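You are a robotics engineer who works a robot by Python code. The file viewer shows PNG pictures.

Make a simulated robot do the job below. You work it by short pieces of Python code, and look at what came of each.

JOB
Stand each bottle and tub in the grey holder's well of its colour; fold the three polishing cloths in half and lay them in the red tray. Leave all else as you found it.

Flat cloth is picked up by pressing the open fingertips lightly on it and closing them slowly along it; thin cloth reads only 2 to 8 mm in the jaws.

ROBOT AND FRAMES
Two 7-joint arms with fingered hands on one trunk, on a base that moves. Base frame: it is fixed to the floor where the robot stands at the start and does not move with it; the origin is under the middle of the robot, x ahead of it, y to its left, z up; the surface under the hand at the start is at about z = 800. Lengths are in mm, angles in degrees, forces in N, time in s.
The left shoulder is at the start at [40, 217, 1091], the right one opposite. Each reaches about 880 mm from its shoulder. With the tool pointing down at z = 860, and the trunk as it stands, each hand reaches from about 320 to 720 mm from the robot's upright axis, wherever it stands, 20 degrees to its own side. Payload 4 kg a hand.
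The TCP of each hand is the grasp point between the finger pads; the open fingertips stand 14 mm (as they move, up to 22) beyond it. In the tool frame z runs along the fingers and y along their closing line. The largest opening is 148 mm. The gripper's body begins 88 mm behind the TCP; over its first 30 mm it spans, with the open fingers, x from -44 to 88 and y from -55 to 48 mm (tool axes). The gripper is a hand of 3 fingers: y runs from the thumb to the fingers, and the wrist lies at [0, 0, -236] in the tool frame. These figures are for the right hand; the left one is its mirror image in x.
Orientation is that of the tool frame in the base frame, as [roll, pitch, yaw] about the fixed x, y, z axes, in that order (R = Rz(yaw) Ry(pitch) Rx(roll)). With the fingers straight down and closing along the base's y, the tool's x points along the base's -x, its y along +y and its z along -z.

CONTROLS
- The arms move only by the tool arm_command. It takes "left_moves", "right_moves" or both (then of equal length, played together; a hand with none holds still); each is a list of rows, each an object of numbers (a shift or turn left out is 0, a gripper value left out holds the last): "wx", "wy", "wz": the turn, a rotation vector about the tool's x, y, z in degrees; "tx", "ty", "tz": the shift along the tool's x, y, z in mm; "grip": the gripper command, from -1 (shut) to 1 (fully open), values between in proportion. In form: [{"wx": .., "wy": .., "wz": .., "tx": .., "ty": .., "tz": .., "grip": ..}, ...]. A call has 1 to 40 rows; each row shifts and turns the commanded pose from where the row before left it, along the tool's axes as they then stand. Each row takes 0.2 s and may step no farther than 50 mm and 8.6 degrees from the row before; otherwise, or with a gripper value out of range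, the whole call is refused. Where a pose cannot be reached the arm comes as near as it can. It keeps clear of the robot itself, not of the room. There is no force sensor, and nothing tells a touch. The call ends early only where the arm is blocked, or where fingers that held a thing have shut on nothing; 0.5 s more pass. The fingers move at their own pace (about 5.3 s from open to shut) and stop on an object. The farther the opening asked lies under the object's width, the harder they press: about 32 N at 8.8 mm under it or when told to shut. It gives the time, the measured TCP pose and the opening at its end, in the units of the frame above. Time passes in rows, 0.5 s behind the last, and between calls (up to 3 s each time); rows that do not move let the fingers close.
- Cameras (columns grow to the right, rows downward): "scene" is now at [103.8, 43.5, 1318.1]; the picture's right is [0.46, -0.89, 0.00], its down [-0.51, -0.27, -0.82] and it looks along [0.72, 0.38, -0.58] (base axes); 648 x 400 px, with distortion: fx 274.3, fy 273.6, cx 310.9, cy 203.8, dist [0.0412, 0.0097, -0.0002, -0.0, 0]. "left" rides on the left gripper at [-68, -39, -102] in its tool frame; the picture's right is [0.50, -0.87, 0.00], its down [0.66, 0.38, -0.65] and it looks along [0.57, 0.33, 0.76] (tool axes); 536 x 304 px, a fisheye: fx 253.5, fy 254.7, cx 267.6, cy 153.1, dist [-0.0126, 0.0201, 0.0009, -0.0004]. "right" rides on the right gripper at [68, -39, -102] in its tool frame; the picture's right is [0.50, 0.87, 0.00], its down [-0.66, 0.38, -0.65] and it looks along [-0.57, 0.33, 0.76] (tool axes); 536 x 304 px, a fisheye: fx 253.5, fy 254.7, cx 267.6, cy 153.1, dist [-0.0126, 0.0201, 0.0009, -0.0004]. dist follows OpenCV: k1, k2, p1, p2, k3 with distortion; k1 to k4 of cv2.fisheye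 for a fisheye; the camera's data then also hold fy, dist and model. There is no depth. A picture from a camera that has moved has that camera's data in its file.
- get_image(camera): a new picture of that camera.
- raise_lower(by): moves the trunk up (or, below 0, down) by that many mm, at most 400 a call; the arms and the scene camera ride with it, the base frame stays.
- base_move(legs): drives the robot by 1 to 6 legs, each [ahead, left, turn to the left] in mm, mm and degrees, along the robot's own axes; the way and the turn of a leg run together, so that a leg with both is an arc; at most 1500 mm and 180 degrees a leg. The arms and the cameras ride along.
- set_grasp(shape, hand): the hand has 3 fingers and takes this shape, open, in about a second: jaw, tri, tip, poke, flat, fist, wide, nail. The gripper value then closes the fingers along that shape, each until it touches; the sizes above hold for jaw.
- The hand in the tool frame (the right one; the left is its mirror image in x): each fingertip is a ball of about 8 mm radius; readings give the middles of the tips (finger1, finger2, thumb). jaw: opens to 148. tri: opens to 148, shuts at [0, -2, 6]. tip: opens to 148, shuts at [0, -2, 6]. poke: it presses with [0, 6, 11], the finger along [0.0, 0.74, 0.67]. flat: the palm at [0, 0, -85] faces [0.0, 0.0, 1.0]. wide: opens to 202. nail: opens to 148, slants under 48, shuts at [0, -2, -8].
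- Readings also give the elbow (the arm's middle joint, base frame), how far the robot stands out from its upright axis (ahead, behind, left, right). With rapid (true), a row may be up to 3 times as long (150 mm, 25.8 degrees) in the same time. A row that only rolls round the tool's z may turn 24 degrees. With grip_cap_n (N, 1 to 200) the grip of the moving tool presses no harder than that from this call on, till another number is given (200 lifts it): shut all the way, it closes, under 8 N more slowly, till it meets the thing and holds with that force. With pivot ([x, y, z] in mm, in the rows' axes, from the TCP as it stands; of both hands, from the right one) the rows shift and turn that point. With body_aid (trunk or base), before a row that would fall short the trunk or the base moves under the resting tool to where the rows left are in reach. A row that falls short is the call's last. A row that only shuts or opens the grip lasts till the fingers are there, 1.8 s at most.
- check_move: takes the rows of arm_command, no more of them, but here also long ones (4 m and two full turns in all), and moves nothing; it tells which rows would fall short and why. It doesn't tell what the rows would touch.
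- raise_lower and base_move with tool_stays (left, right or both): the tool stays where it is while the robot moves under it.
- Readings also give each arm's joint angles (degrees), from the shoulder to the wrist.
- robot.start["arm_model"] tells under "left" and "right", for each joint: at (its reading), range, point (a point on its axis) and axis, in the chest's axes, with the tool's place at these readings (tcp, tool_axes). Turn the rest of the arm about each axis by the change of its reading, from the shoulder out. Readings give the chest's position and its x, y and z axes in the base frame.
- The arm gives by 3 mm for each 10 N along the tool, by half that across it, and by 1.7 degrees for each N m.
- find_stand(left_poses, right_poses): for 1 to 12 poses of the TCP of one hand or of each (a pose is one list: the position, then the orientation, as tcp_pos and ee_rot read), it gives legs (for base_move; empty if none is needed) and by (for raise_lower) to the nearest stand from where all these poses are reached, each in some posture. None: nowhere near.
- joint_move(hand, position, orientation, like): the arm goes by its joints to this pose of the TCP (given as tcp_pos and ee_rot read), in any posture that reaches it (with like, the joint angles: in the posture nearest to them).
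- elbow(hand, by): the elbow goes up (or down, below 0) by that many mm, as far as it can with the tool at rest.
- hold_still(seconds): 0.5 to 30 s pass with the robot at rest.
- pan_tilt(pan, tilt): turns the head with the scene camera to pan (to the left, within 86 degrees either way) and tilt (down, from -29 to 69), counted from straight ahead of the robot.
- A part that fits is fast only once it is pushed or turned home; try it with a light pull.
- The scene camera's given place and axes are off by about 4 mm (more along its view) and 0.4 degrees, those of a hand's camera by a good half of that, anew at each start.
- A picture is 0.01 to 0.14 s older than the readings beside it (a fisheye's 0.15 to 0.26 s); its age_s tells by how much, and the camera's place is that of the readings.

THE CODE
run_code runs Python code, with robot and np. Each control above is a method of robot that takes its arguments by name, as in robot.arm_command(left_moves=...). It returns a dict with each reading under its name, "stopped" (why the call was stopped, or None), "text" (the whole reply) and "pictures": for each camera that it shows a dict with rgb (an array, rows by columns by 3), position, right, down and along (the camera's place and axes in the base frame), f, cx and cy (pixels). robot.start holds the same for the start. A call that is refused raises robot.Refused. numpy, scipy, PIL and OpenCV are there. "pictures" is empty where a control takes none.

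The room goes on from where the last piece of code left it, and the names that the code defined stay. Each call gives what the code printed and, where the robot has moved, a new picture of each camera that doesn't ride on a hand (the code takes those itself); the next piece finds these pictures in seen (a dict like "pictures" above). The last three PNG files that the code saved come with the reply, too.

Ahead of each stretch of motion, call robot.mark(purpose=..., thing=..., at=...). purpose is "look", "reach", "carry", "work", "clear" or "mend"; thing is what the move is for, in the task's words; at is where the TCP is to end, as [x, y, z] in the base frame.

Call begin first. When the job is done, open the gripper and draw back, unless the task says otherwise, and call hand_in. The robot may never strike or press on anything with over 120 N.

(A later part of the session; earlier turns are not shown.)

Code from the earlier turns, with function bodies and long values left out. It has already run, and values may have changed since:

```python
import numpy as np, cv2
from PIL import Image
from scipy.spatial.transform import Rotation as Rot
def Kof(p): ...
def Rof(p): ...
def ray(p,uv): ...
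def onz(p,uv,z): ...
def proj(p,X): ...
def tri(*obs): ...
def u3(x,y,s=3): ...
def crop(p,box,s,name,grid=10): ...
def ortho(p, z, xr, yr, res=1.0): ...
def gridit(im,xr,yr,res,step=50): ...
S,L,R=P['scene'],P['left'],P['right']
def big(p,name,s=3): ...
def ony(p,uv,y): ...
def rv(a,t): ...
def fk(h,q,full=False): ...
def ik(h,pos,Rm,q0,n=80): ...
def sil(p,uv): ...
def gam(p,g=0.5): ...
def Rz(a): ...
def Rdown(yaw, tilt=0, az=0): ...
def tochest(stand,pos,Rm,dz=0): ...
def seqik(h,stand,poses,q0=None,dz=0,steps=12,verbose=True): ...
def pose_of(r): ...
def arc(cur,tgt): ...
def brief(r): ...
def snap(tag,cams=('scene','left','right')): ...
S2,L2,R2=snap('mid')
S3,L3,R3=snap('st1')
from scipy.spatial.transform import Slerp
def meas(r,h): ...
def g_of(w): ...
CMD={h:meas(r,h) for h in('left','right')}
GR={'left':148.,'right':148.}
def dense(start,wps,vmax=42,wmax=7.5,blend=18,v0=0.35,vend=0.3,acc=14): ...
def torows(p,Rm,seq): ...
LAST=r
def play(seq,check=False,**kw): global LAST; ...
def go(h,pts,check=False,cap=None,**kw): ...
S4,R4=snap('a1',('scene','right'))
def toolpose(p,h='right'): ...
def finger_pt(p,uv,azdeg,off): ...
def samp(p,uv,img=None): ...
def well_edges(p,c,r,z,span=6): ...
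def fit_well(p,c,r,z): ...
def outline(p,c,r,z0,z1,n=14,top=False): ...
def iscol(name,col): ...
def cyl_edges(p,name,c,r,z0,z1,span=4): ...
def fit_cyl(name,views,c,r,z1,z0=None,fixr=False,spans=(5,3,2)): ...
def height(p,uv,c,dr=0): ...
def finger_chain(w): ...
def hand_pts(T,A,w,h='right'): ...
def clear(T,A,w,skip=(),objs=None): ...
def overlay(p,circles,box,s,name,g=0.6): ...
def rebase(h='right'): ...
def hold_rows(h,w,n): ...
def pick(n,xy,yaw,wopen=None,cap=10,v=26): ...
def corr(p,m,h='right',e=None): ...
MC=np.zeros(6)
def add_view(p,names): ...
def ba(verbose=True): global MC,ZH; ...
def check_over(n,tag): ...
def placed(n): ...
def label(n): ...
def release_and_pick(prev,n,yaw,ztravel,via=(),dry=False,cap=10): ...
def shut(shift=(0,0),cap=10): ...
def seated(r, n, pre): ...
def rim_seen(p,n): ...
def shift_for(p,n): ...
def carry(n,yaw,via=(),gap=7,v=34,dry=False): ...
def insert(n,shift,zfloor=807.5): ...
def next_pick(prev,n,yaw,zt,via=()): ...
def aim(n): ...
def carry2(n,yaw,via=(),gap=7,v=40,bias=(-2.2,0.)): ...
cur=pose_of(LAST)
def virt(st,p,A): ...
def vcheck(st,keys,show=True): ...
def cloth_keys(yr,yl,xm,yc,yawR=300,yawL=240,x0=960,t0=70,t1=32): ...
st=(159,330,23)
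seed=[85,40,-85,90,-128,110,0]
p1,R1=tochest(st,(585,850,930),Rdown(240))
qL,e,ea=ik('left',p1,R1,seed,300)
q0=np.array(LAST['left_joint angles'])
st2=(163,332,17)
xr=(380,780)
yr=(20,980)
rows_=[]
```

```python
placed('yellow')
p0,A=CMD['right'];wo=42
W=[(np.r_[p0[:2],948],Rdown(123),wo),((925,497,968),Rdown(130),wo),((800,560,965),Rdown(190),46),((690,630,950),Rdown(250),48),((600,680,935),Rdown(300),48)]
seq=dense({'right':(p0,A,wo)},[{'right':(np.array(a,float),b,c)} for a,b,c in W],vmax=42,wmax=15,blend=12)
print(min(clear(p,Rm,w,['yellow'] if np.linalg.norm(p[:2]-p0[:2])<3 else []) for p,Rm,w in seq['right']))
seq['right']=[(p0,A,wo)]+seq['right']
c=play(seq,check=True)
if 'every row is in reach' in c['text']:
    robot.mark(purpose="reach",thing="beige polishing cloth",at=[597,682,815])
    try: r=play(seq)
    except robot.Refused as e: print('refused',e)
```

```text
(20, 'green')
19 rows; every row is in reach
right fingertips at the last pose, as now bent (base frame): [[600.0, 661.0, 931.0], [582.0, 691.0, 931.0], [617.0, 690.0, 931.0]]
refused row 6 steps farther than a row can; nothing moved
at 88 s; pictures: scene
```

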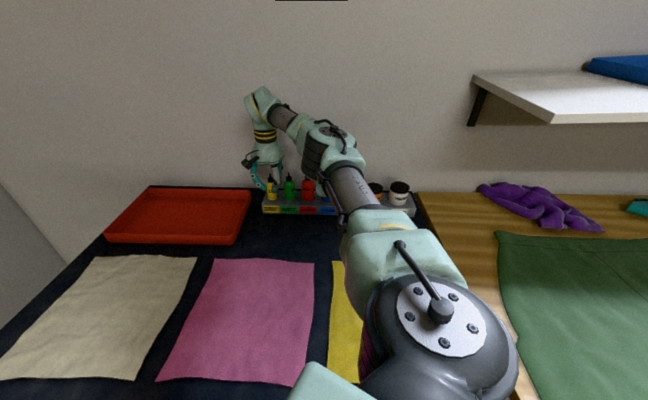

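```python
seq=dense({'right':(p0,A,wo)},[{'right':(np.array(a,float),b,c)} for a,b,c in W],vmax=42,wmax=8.3,blend=12)
seq['right']=[(p0,A,wo)]+seq['right']
r=play(seq)
if not r['stopped']:
    R18,S7=snap('beige_hover0',('right','scene'));big(gam(R18,0.8),'a.png',2)
    leg=arc(pose_of(r),(153,333,25));print(leg)
    r=robot.base_move(legs=[leg],tool_stays='right');LAST=r;brief(r)
    r=robot.pan_tilt(pan=12,tilt=40);LAST=r
    for h in('left','right'): rebase(h)
    S8,L8,R19=snap('st2');big(S8,'b.png')
```

```text
t 95.3 28 rows right at [599.8 680.5 936.3] off [-0.2  0.5  1.3] ang [ 0.  -0.  -0.3] w 48.3 q [101, 40, -92, 94, -120, 115, 48] elb [692.0, 414.0, 1149.0] chest [158.7, 325.2, 1092.6]
[0.453920675570276, 9.224462149864497, -36.7]
t 101.1 stopped None base [150.7, 328.6, 24.9] chest [154.5, 332.2, 1092.6]
  left [296.9, 830.3, 1060.4] [-179.9, -0.2, -155.1] w 148.0 q [-3, 130, 11, 115, -79, 95, -92] elb [17.0, 809.0, 1331.0]
  right [601.8, 679.6, 936.6] [179.9, 0.0, -60.5] w 48.3 q [101, -15, -96, 42, -113, 112, 16] elb [533.0, 405.0, 1158.0]
at 103 s; pictures: scene, a.png, b.png
```

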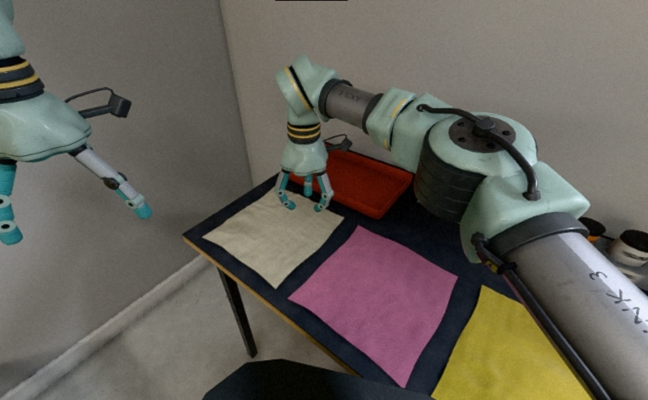

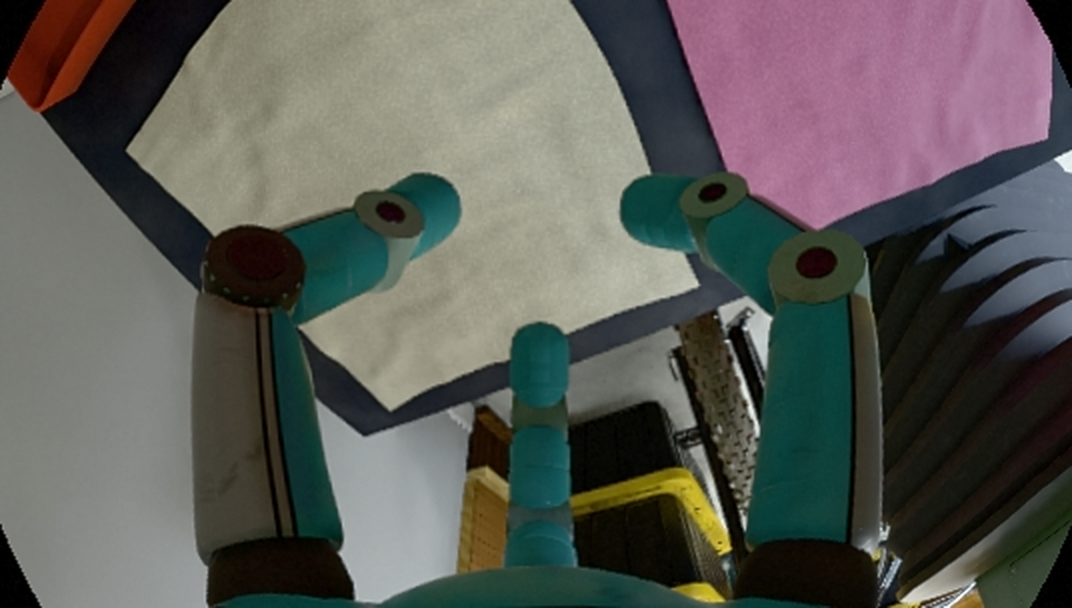

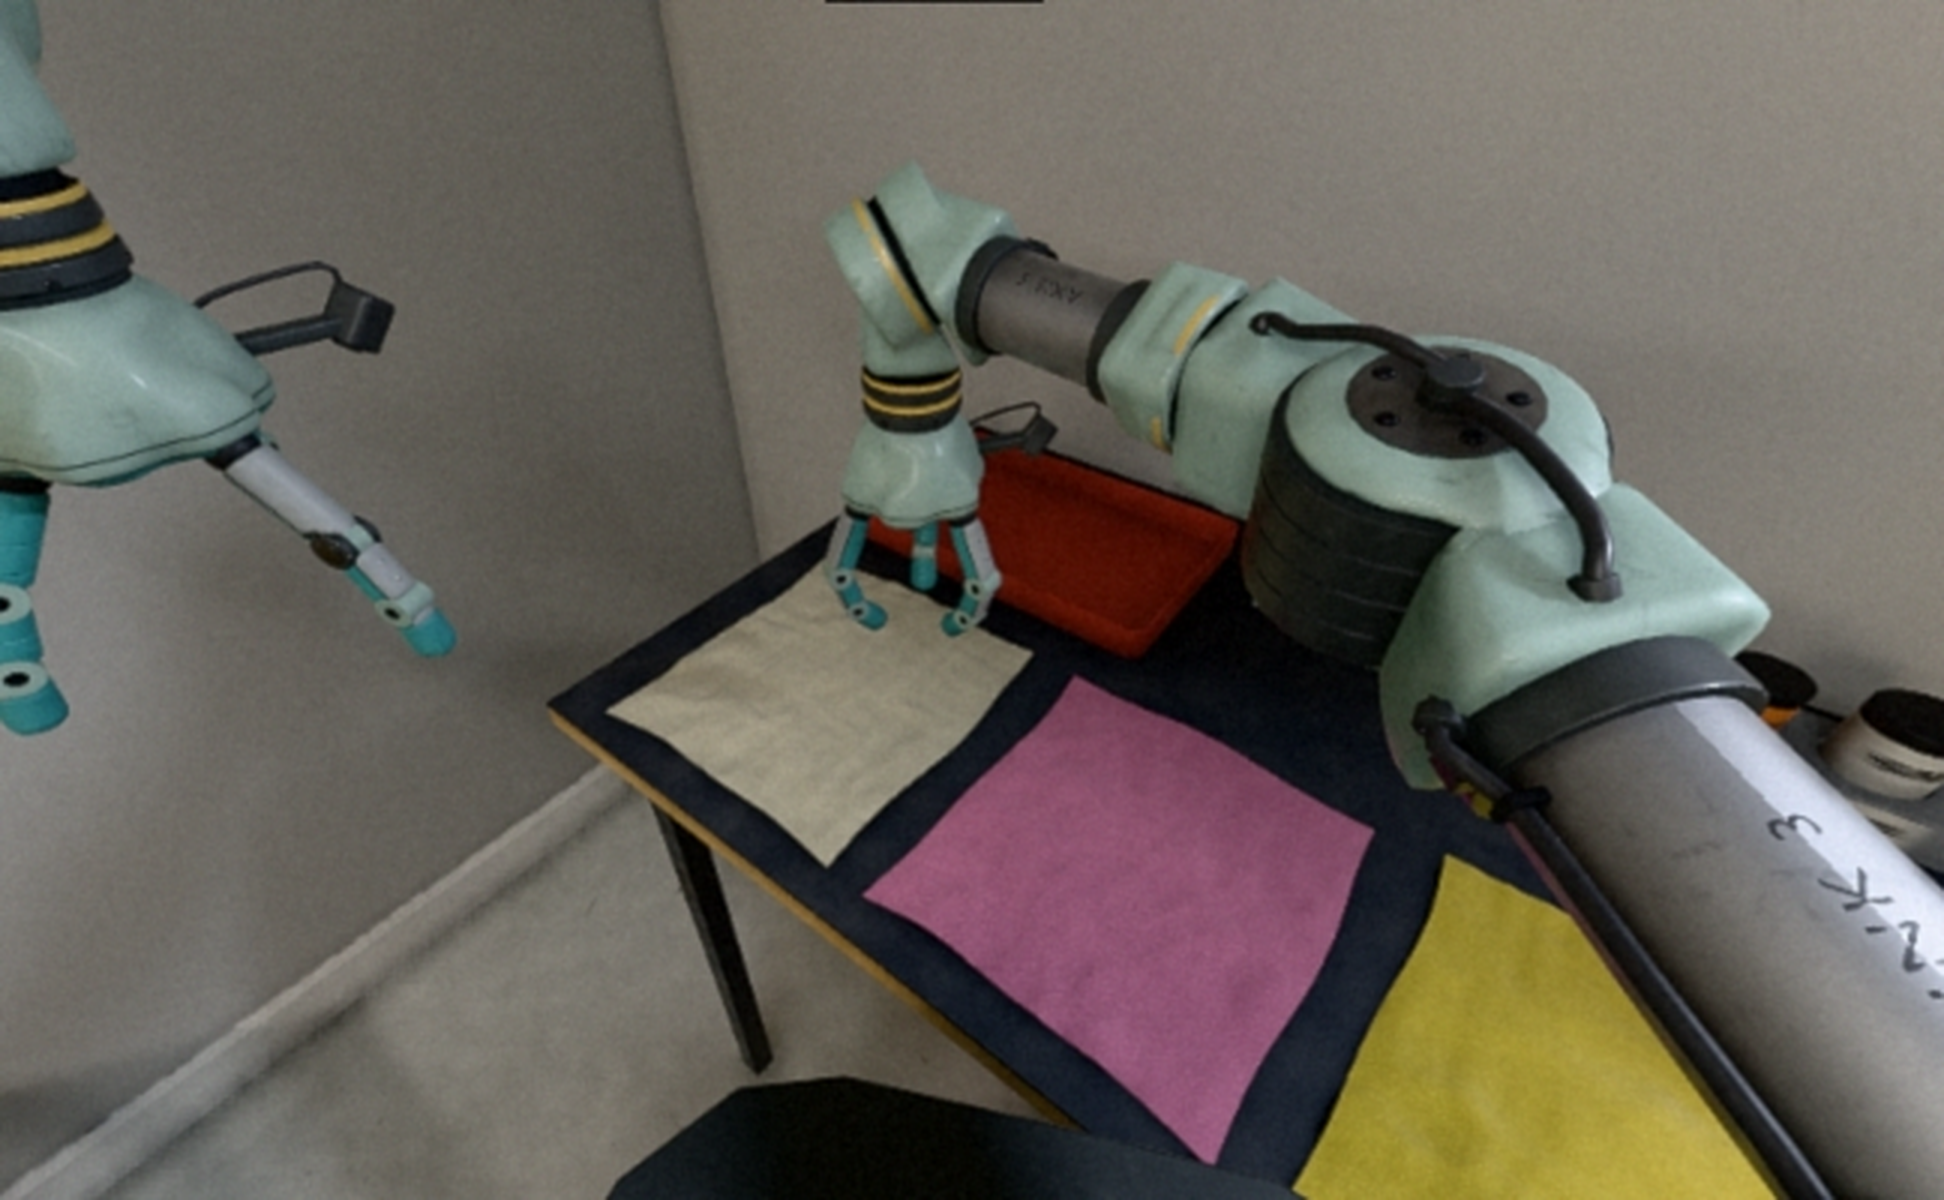

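```python
st=tuple(pose_of(LAST));tgt=(545,868,1005)
p1,R1=tochest(st,tgt,Rdown(240));qL,e,ea=ik('left',p1,R1,[101,45,-92,80,-120,115,-55],300);print(qL.round(),e,ea)
q0=np.array(LAST['left_joint angles']);low=9999
for s in np.linspace(0,1,9):
    T,A,pts,_=fk('left',q0+(qL-q0)*s,True);w=lambda x:(Rz(st[2])@(x+[4,2,1088])+[st[0],st[1],0]).round()
    X,_=hand_pts(w(T),Rz(st[2])@A,148,'left');low=min(low,X[:,2].min()-10);print(w(T),'elbow',w(pts[3]),'lowest',round(X[:,2].min()-10))
if low>850:
    robot.mark(purpose="reach",thing="beige polishing cloth",at=[597,860,815])
    r=robot.joint_move(hand='left',position=list(tgt),orientation=[180,0,-120],like=qL.tolist());LAST=r;brief(r)
    for h in('left','right'): rebase(h)
    L9,R20=snap('beige_hover1',('left','right'));big(gam(L9,0.8),'a.png',2)
    xr=(420,780);yr=(560,960)
    Image.fromarray(np.hstack([gridit(ortho(gam(p,0.8),801.5,xr,yr,0.7),xr,yr,0.7,50) for p in (L9,corr(R20,MC),corr(R18,MC))])).save('b.png')
```

```text
[ 110.   38.  -99.   65. -120.  124.  -71.] 0.0013526860581032096 0.0002242955725781681
[ 294.  827. 1061.] elbow [  15.  809. 1327.] lowest 1045
[ 261.  885. 1048.] elbow [ -44.  831. 1265.] lowest 1021
[ 248.  920. 1007.] elbow [ -67.  854. 1192.] lowest 977
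[268. 932. 956.] elbow [ -52.  876. 1122.] lowest 916
[317. 925. 915.] elbow [  -2.  895. 1073.] lowest 867
[381. 906. 896.] elbow [  69.  906. 1055.] lowest 844
[447. 884. 903.] elbow [ 148.  904. 1071.] lowest 855
[503. 870. 938.] elbow [ 219.  886. 1118.] lowest 902
[ 545.  868. 1005.] elbow [ 271.  848. 1188.] lowest 989
at 103 s; pictures: none, as the robot has not moved
```

```python
robot.mark(purpose="reach",thing="beige polishing cloth",at=[597,860,815])
try:
    r=robot.joint_move(hand='left',position=list(tgt),orientation=[180,0,-120],like=qL.tolist());LAST=r;brief(r)
    for h in('left','right'): rebase(h)
    L9,R20=snap('beige_hover1',('left','right'));big(gam(L9,0.8),'a.png',2)
    xr=(420,780);yr=(560,960)
    Image.fromarray(np.hstack([gridit(ortho(gam(p,0.8),801.5,xr,yr,0.7),xr,yr,0.7,50) for p in (L9,corr(R20,MC),corr(R18,MC))])).save('b.png')
except robot.Refused as e: print('refused',e)
```

```text
t 108.4 stopped None base [150.7, 328.6, 24.9] chest [155.8, 332.5, 1092.5]
  left [545.2, 867.8, 1004.8] [180.0, 0.0, -120.0] w 148.0 q [110, 40, -99, 68, -120, 123, -69] elb [266.0, 851.0, 1193.0]
  right [601.9, 680.0, 936.7] [179.9, -0.1, -60.6] w 48.3 q [101, -15, -96, 43, -113, 112, 16] elb [533.0, 404.0, 1159.0]
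at 108 s; pictures: scene, a.png, b.png
```

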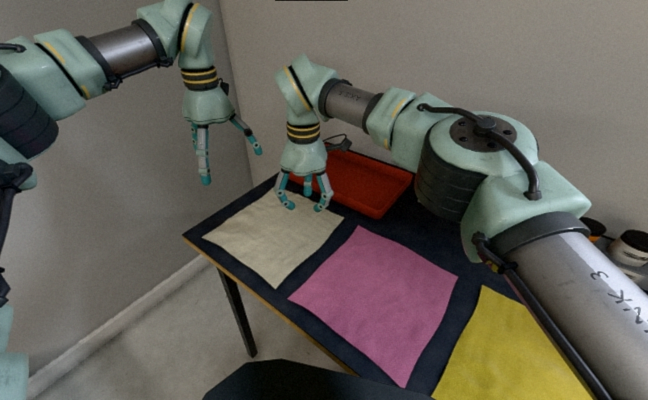

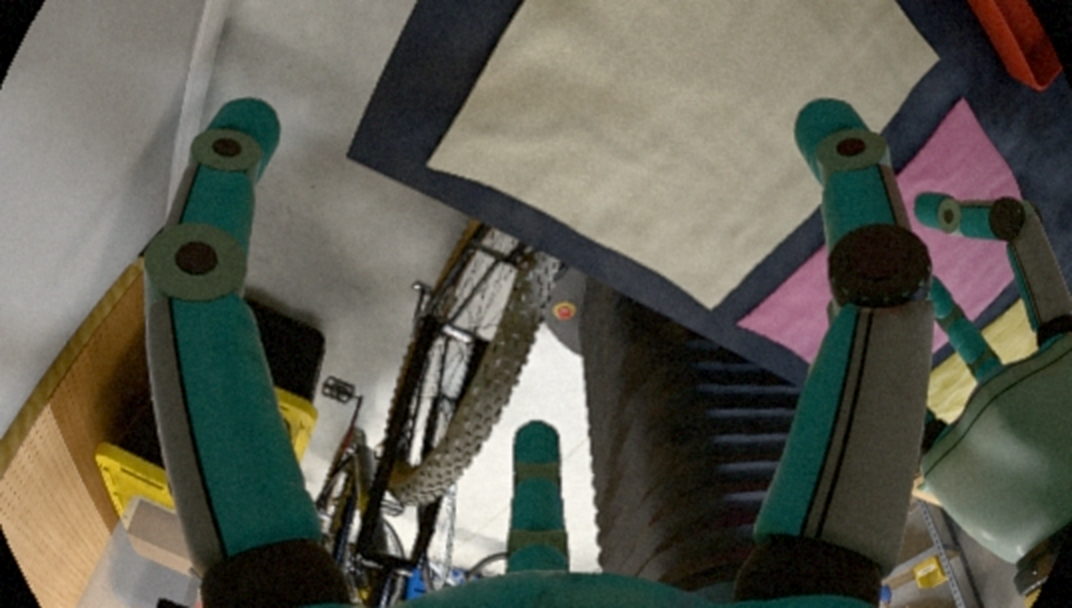

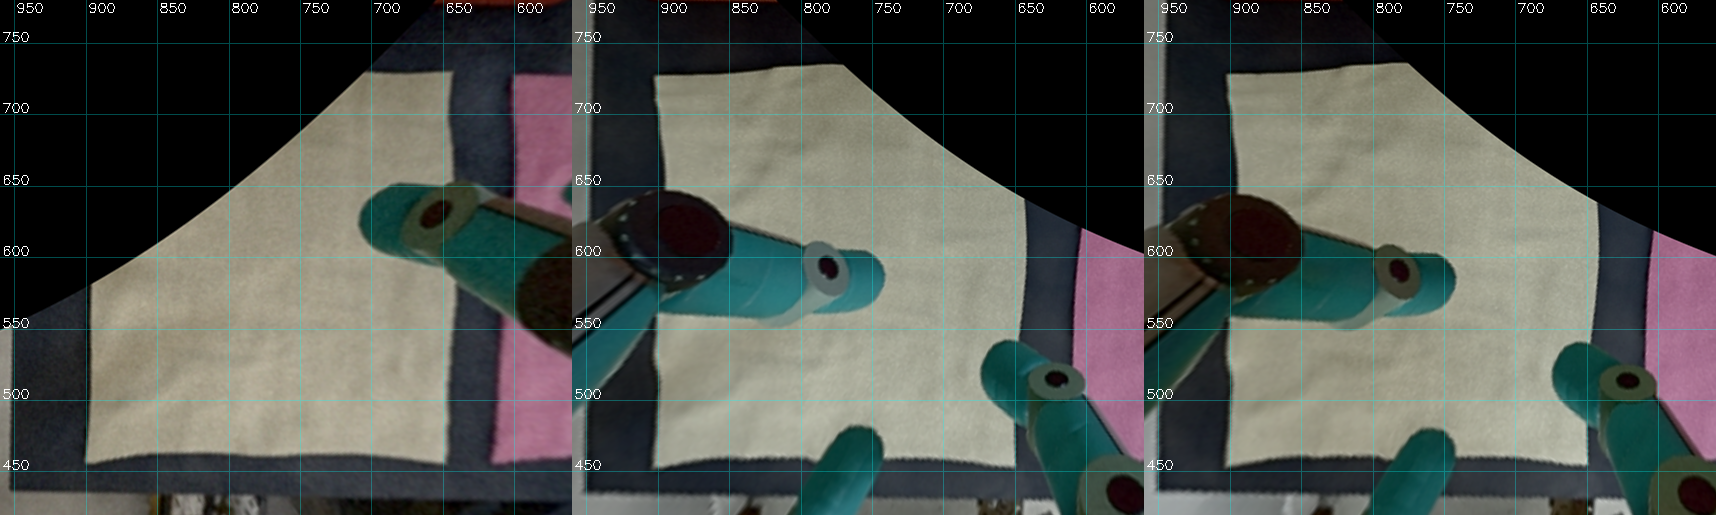

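```python
def both(keys,check=False,cap=None,**kw):
    wps=[]
    for k in keys:
        wp={'right':(np.array(k[0],float),k[1],k[4]),'left':(np.array(k[2],float),k[3],k[4])}
        if len(k)>5: wp['v']=k[5]
        wps.append(wp)
    seq=dense({h:(*CMD[h],GR[h]) for h in('right','left')},wps,**kw)
    return play(seq,check,**({'grip_cap_n':cap} if cap else {}))
YR,YL=300,240
cur=pose_of(LAST)
K=cloth_keys(679,859,594.5,710,x0=925)
vcheck(tuple(cur),K)
def vcheck2(st,keys): vcheck(st,keys)
vcheck((163,333,17),[K[0],K[3]][:0]+cloth_keys(390,570,590,710))
vcheck((163,333,17),cloth_keys(99,281,585,710))
```

```text
(np.float64(150.7), np.float64(328.6), np.float64(24.9)) left hand would fall short: row 7 (row 7: the arm is stretched; short by 18.0 mm and 4.0 degrees; no clear posture reaches the last pose from here; it does with the base 71.0 mm ahead and -71.0 to the left; with body_aid the robot looks for a place from which the rows are in reach)
left fingertips at the last pose, as now bent (base frame): [[819.0, 867.0, 838.0], [764.0, 749.0, 783.0], [886.0, 743.0, 855.0]]
right fingertips at the last pose, as now bent (base frame): [[825.0, 605.0, 815.0], [796.0, 653.0, 818.0], [846.0, 649.0, 842.0]]
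(163, 333, 17) every row is in reach
left fingertips at the last pose, as now bent (base frame): [[728.0, 948.0, 838.0], [688.0, 823.0, 783.0], [810.0, 834.0, 855.0]]
right fingertips at the last pose, as now bent (base frame): [[768.0, 689.0, 815.0], [733.0, 733.0, 818.0], [784.0, 736.0, 842.0]]
(163, 333, 17) every row is in reach
left fingertips at the last pose, as now bent (base frame): [[728.0, 948.0, 838.0], [688.0, 823.0, 783.0], [810.0, 834.0, 855.0]]
right fingertips at the last pose, as now bent (base frame): [[769.0, 689.0, 815.0], [734.0, 733.0, 818.0], [784.0, 735.0, 842.0]]
at 108 s; pictures: scene
```

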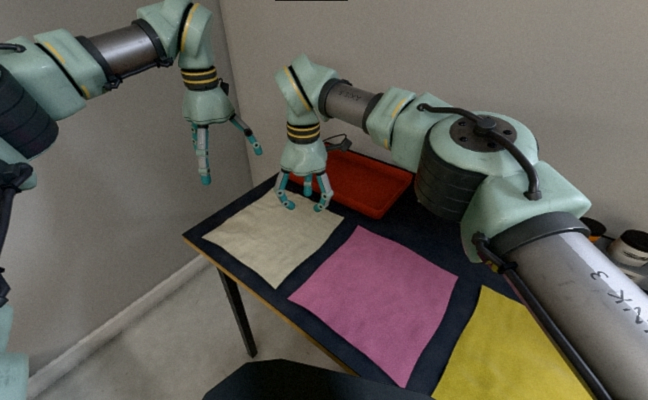

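```python
XM=594.5;yr,yl=679,859
def pose2(xr_,yr_,xl_,yl_,z,w,tilt=0,rot=0,v=None,tl=None):
    k=[(xr_,yr_,z),Rdown(YR+rot,tilt,35),(xl_,yl_,z),Rdown(YL+rot,tilt if tl is None else tl,17),w]
    return k+([v] if v else [])
wps=[{'right':(np.array([XM+2,yr,880.]),Rdown(YR),48.),'left':(np.array([XM-3,yl,880.]),Rdown(YL),76.)},{'right':(np.array([XM,yr,822.]),Rdown(YR),48.),'left':(np.array([XM,yl,822.]),Rdown(YL),48.),'v':10}]
seq=dense({h:(*CMD[h],GR[h]) for h in('right','left')},wps,vmax=13,blend=10)
n=len(seq['left']);seq['left']=[(p,A,max(48.,148-6.2*(i+2))) for i,(p,A,w) in enumerate(seq['left'])];print(n)
r=play(seq)
print(r['left_fingertips'],r['right_fingertips'])
S9,L10,R21=snap('beige_low');big(gam(L10,0.8),'a.png',2);big(gam(R21,0.8),'b.png',2)
```

```text
17
t 113.2 17 rows right at [594.2 678.1 822. ] off [-0.3 -0.9  0. ] ang [-0.2  0.1 -0.1] w 48.3 q [90, -14, -98, 48, -116, 101, 26] elb [546.0, 400.0, 1088.0] chest [156.1, 332.5, 1092.5]
t 113.2 17 rows left at [594.3 859.3 821.7] off [-0.2  0.3 -0.3] ang [-0.  -0.   0.1] w 47.2 q [89, 34, -95, 61, -120, 102, -59] elb [312.0, 838.0, 1086.0] chest [156.1, 332.5, 1092.5]
[[-27.6, 16.2, 6.2], [28.0, 15.5, 5.9], [0.0, -32.3, 6.1]] [[27.1, 16.3, 5.7], [-28.4, 15.7, 6.0], [-0.5, -32.5, 5.7]]
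at 113 s; pictures: scene, a.png, b.png
```

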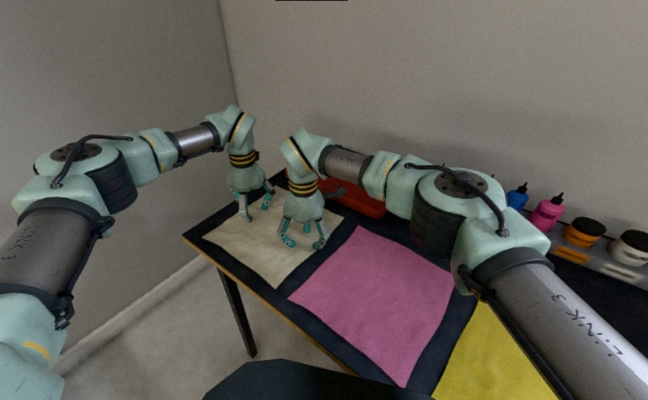

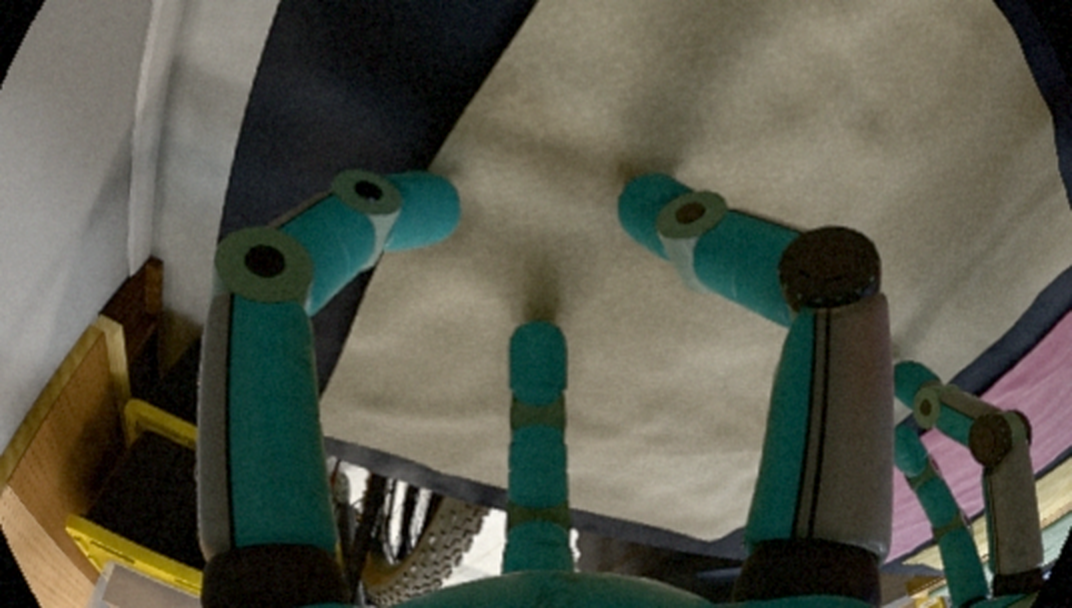

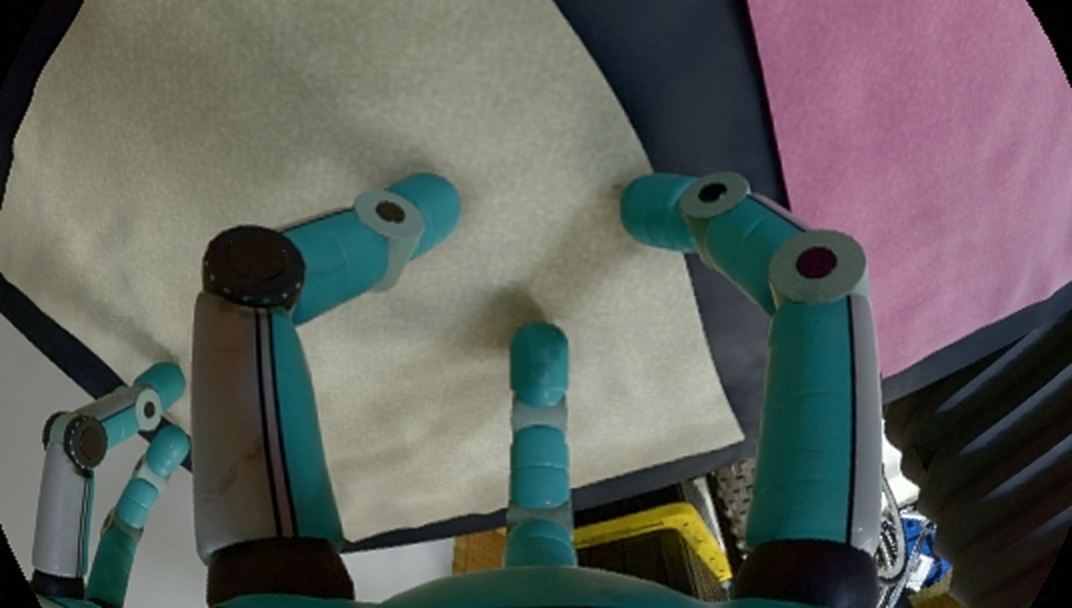

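```python
def rows2(ks,**kw):
    return play({'right':[(np.array(k[0],float),k[1],k[4]) for k in ks],'left':[(np.array(k[2],float),k[3],k[4]) for k in ks]},**kw)
yr,yl=681,858
robot.mark(purpose="work",thing="beige polishing cloth",at=[594.5,693,814])
r=rows2([pose2(XM,yr,XM,yl,z,48.) for z in (819,816,814.3,813.5)])
print(r['left_fingertips'],r['right_fingertips'])
```

```text
t 114.1 4 rows right at [594.3 680.  815.5] off [-0.2 -1.   2. ] ang [-0.2  0.1 -0.1] w 48.6 q [89, -14, -98, 47, -117, 101, 25] elb [543.0, 403.0, 1083.0] chest [155.7, 332.1, 1092.6]
t 114.1 4 rows left at [594.  858.2 815.4] off [-0.5  0.2  1.9] ang [ 0.2 -0.1  0.1] w 47.2 q [88, 34, -95, 62, -120, 101, -58] elb [312.0, 838.0, 1082.0] chest [155.7, 332.1, 1092.6]
[[-27.0, 15.5, 5.8], [28.0, 15.5, 5.9], [0.0, -32.3, 6.1]] [[27.3, 16.8, 6.4], [-28.4, 15.7, 6.0], [-0.5, -32.5, 5.7]]
at 114 s; pictures: scene
```

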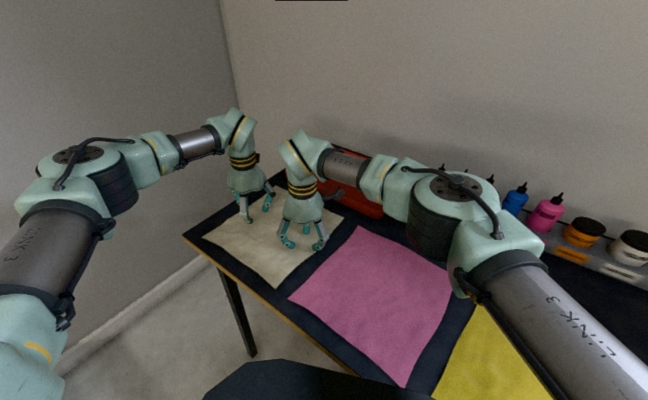

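```python
N=11
ks=[pose2(XM,yr+12*min(1,max(0,(i-0.5))/(N-1)),XM,yl-12*min(1,max(0,(i-0.5))/(N-1)),813.7,48.*(1-i/N)) for i in range(1,N+1)]
ks+=[pose2(XM,yr+12,XM,yl-12,813.7,0.)]*2
r=rows2(ks,grip_cap_n=30)
print(r['left_fingertips'],r['right_fingertips'])
S10,L11,R22=snap('beige_pinch');big(gam(L11,0.8),'a.png',2);big(gam(R22,0.8),'b.png',2);crop(S10,(170,160,400,310),6,'c.png',0)
```

```text
STOPPED stopped in row 11 (left hand): the held thing left the tool; the commanded pose is now the measured one
clock: 119.2
left_tcp_pos: [594.7, 848.2, 816.8]
left_ee_rot: [-179.9, 0.2, -119.8]
left_grip_width: 0.0
left_shape: jaw
left_fingertips: [[-6.4, 2.5, 8.1], [3.4, 4.4, 8.2], [0.0, -3.9, 7.5]]
left_joint angles: [88.5, 33.8, -94.5, 63.7, -120.6, 101.5, -56.3]
left_elbow: [312.0, 838.0, 1082.0]
right_tcp_pos: [595.0, 690.5, 816.8]
right_ee_rot: [179.8, -0.2, -60.1]
right_grip_width: 0.0
right_shape: jaw
right_fingertips: [[3.7, 4.1, 6.6], [-4.4, 4.6, 7.0], [-0.5, -4.2, 7.6]]
right_joint angles: [88.9, -17.6, -98.5, 40.8, -115.9, 101.2, 21.8]
right_elbow: [528.0, 417.0, 1083.0]
left joints allow a turn about the tool's z of: [120.0, -250.0]
right joints allow a turn about the tool's z of: [160.0, -190.0]
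trunk travel left (down, up): [-263.0, 242.0]
robot x, y, heading: [150.7, 328.6, 24.9]
stands out: [730.0, 280.0, 460.0, 280.0]
chest position: [155.7, 332.0, 1092.5]
chest axes: [[0.9069, 0.4214, -0.0049], [-0.4214, 0.9069, -0.0016], [0.0037, 0.0035, 1.0]]
head pan, tilt: [12.1, 40.0]
stopped in row 11 (left hand): the held thing left the tool; the commanded pose is now the measured one
t 119.2 13 rows right at [595.  690.5 816.8] off [0. 0. 0.] ang [0. 0. 0.] w 0.0 q [89, -18, -98, 41, -116, 101, 22] elb [528.0, 417.0, 1083.0] chest [155.7, 332.0, 1092.5]
t 119.2 13 rows left at [594.7 848.2 816.8] off [0. 0. 0.] ang [0. 0. 0.] w 0.0 q [88, 34, -94, 64, -121, 102, -56] elb [312.0, 838.0, 1082.0] chest [155.7, 332.0, 1092.5]
[[-6.4, 2.5, 8.1], [3.4, 4.4, 8.2], [0.0, -3.9, 7.5]] [[3.7, 4.1, 6.6], [-4.4, 4.6, 7.0], [-0.5, -4.2, 7.6]]
at 119 s; pictures: scene, a.png, b.png, c.png
```

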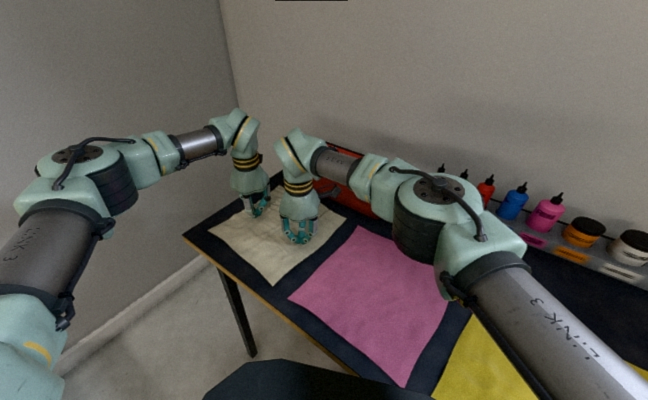

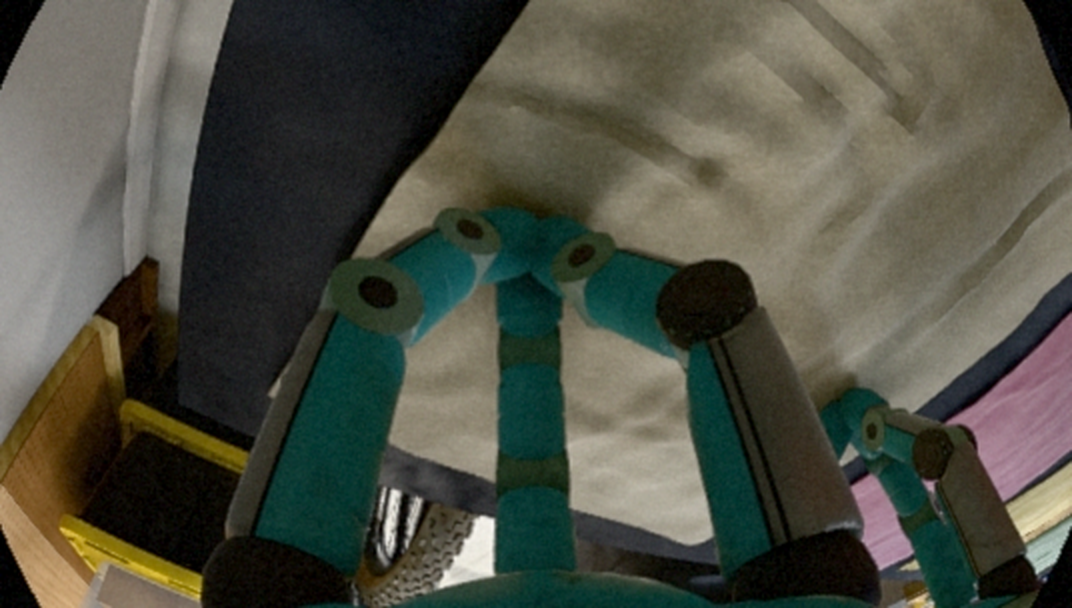

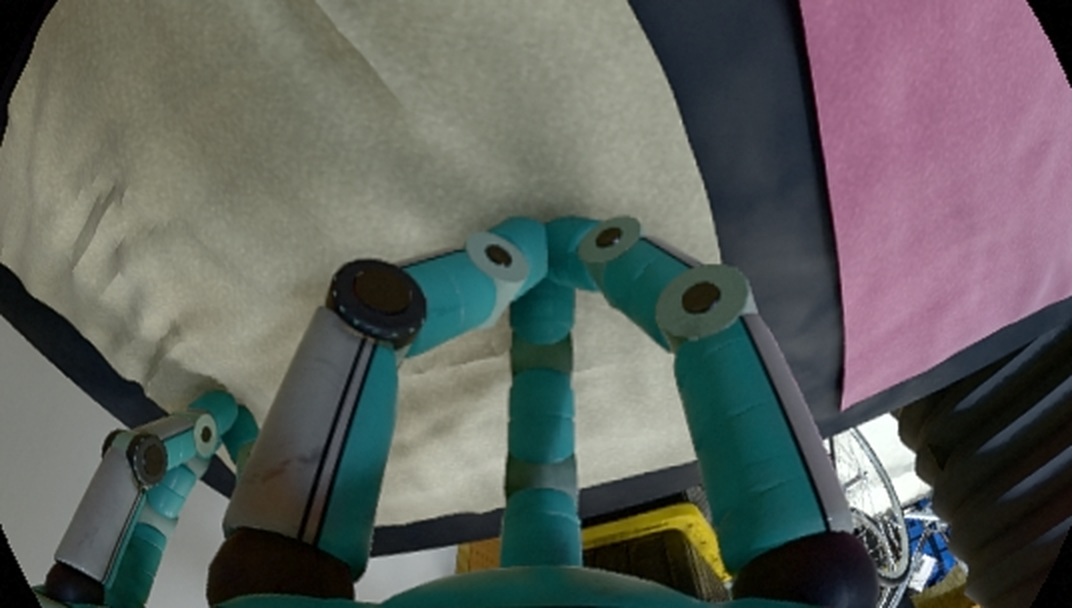

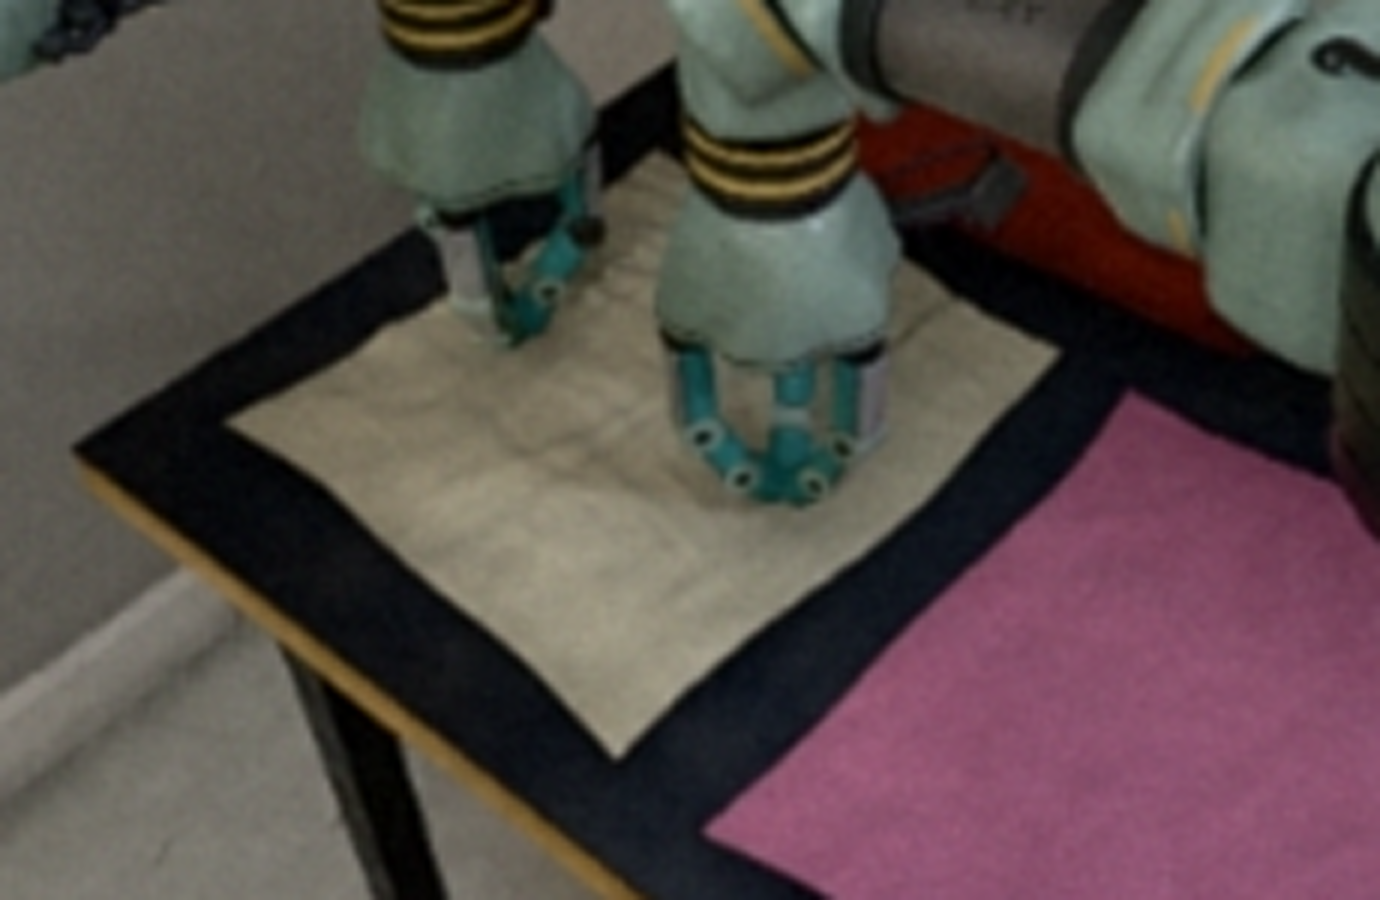

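```python
xr=(420,780);yr_=(600,940)
a=np.hstack([gridit(ortho(gam(p,0.8),801.5,xr,yr_,0.6),xr,yr_,0.6,50) for p in (S9,L10,corr(R21,MC))])
b=np.hstack([gridit(ortho(gam(p,0.8),801.5,xr,yr_,0.6),xr,yr_,0.6,50) for p in (S10,L11,corr(R22,MC))])
Image.fromarray(np.vstack([a,b])).save('a.png')
crop(gam(L11,0.7),(170,50,370,200),8,'b.png',0)
print(yr,yl)
```

```text
681 858
at 119 s; pictures: a.png, b.png
```

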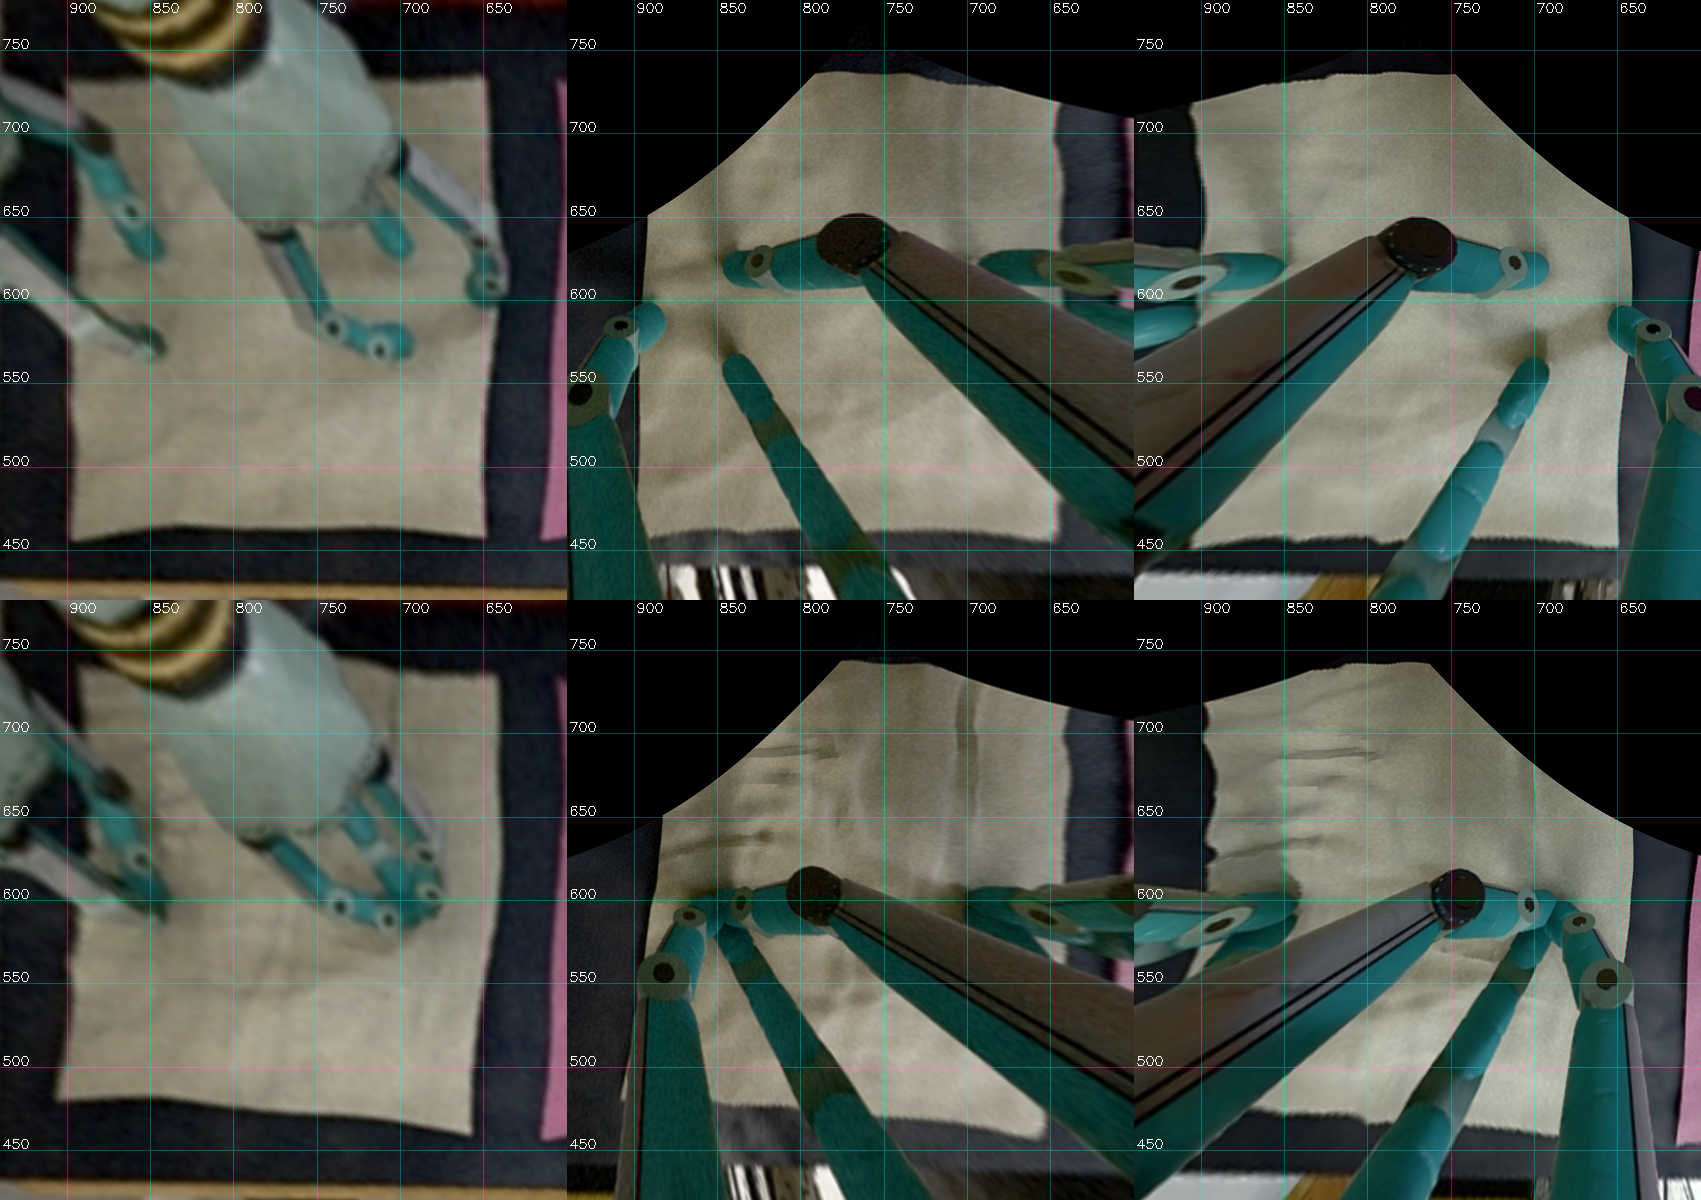

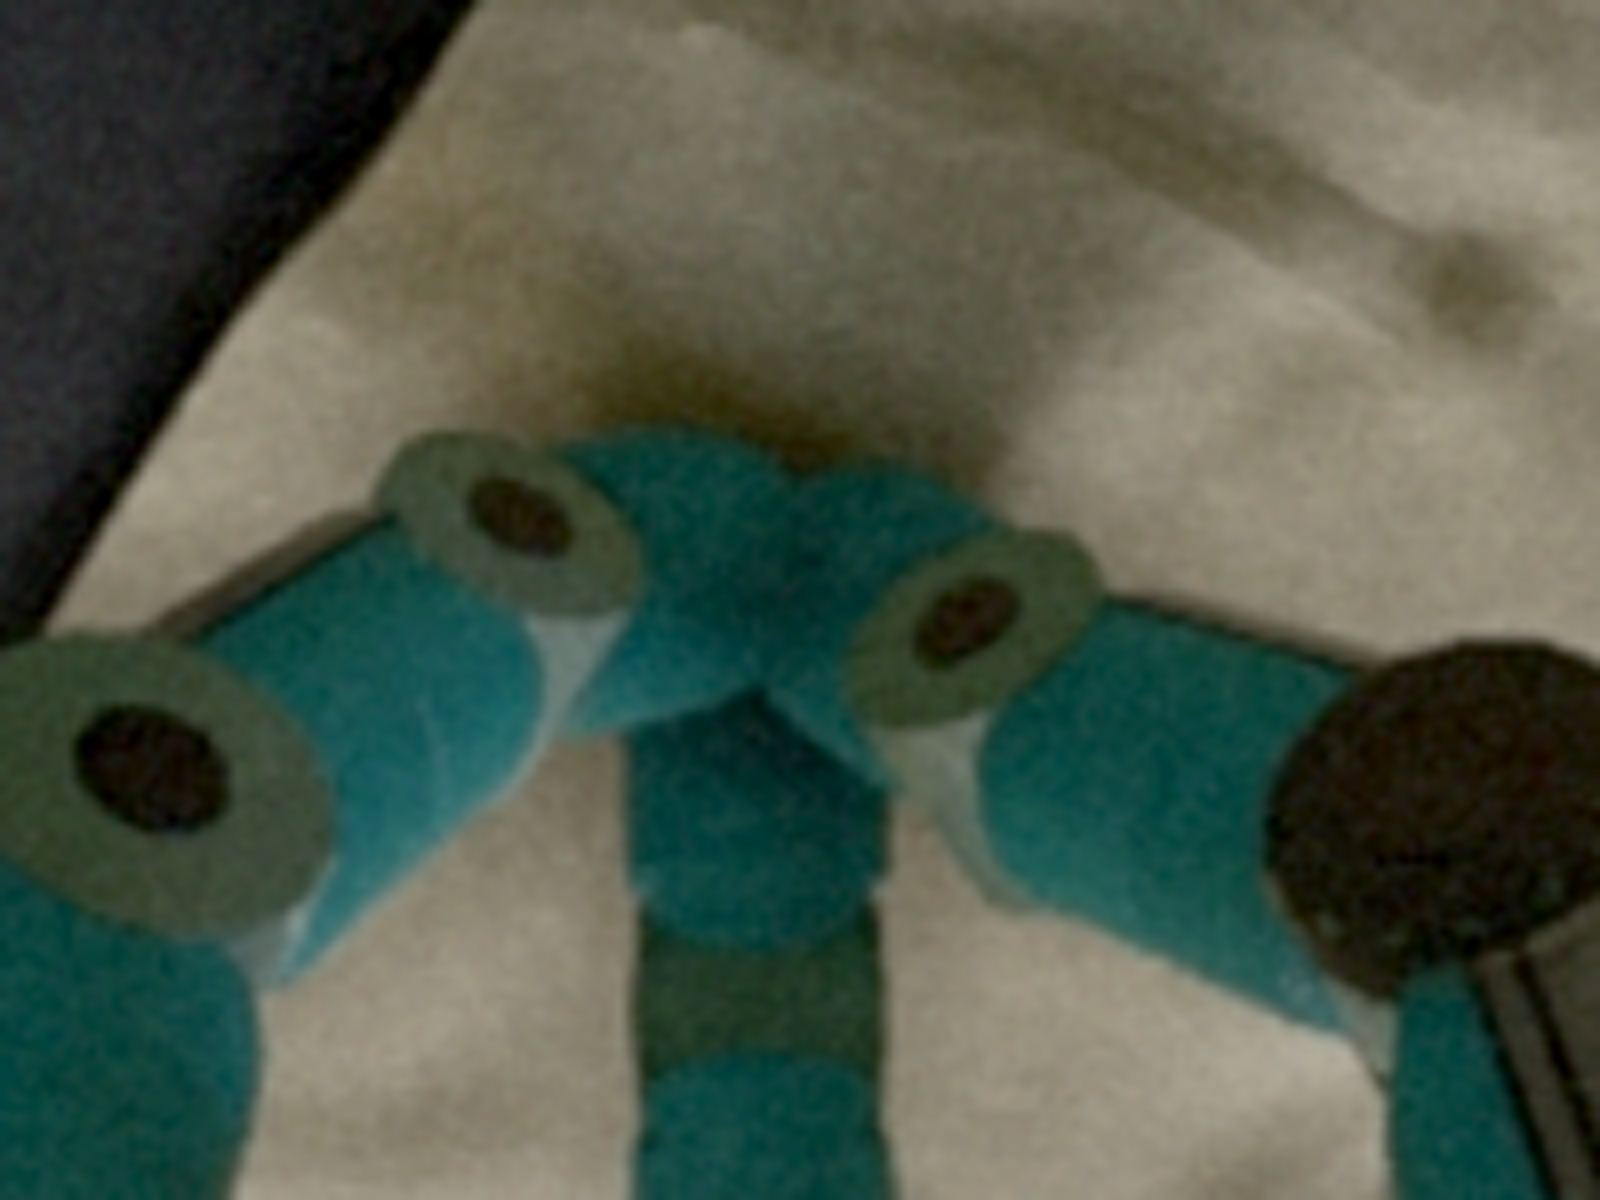

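```python
import time
def straddle(h,M,w,rot,lean=5.):
    """pose whose two inner fingertips have their middle at M; the outer finger is raised by the lean"""
    inward=(90 if h=='right' else 270)+rot
    A=Rdown((YR if h=='right' else YL)+rot,lean,inward+180)
    r_=w/2+8;m=(r_/2)*np.array([np.cos(np.radians(210)),np.sin(np.radians(210)),0])*np.array([1 if h=='right' else -1,1,1])+[0,0,6]
    return np.array(M,float)-A@m,A,float(w)
def tips(p,A,w,h):
    r_=w/2+8;s=1 if h=='right' else -1
    return (p+np.array([[s*r_*np.cos(a),r_*np.sin(a),6] for a in np.radians([30,150,270])])@A.T).round(1)
MR=np.array([597,668,809.5]);ML=np.array([611,869,809.5]);rot=-4
for h,M in(('right',MR),('left',ML)): print(h,tips(*straddle(h,M,100,rot),h))
for h in('left','right'): rebase(h);GR[h]=0.
seq={}
for h,M in(('right',MR),('left',ML)):
    p0,A0=CMD[h];p1,A1,_=straddle(h,M+[0,0,12],100,rot);sl=Slerp([0,1],Rot.from_matrix([A0,A1]));o=[]
    for i in range(1,19):
        s=np.clip((i-1)/12,0,1);s=s*s*(3-2*s);p=p0+(p1-p0)*s;p[2]=p0[2]+(p1[2]-p0[2])*min(1,i/3)
        o.append((p,sl(s).as_matrix(),0. if i<2 else min(100.,7.*i)))
    seq[h]=o
c=play(seq,check=True)
if 'every row is in reach' in c['text']:
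    robot.mark(purpose="mend",thing="beige polishing cloth",at=[595,639,818])
    r=play(seq,grip_cap_n=15)
    S11,L12,R23=snap('beige_re')
    xr=(420,780);yr_=(570,940)
    Image.fromarray(np.hstack([gridit(ortho(gam(p,0.8),801.5,xr,yr_,0.6),xr,yr_,0.6,50) for p in (S11,L12,corr(R23,MC))])).save('a.png')
    Image.fromarray(np.hstack([cv2.resize(gam(p,0.8)['rgb'],None,fx=1.8,fy=1.8,interpolation=cv2.INTER_CUBIC) for p in (L12,R23)])).save('b.png')
```

```text
right [[591.  581.5 817.1]
 [546.9 671.5 809.5]
 [647.1 664.5 809.5]]
left [[617.  955.5 817.1]
 [560.9 872.5 809.5]
 [661.1 865.5 809.5]]
18 rows; every row is in reach
left fingertips at the last pose, as now bent (base frame): [[615.0, 906.0, 823.0], [607.0, 899.0, 823.0], [616.0, 896.0, 823.0]]
right fingertips at the last pose, as now bent (base frame): [[593.0, 634.0, 823.0], [589.0, 642.0, 822.0], [598.0, 641.0, 822.0]]
t 125.5 18 rows right at [595.2 639.8 829.8] off [ 0.2  0.1 -0.2] ang [0.1 0.1 0. ] w 99.0 q [92, -10, -100, 56, -116, 106, 31] elb [564.0, 379.0, 1100.0] chest [156.3, 332.4, 1092.5]
t 125.5 18 rows left at [613.8 897.5 829.7] off [ 0.8  0.2 -0.3] ang [-0.1 -0.2  0.1] w 99.0 q [91, 30, -98, 50, -121, 100, -69] elb [333.0, 821.0, 1093.0] chest [156.3, 332.4, 1092.5]
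at 126 s; pictures: scene, a.png, b.png
```

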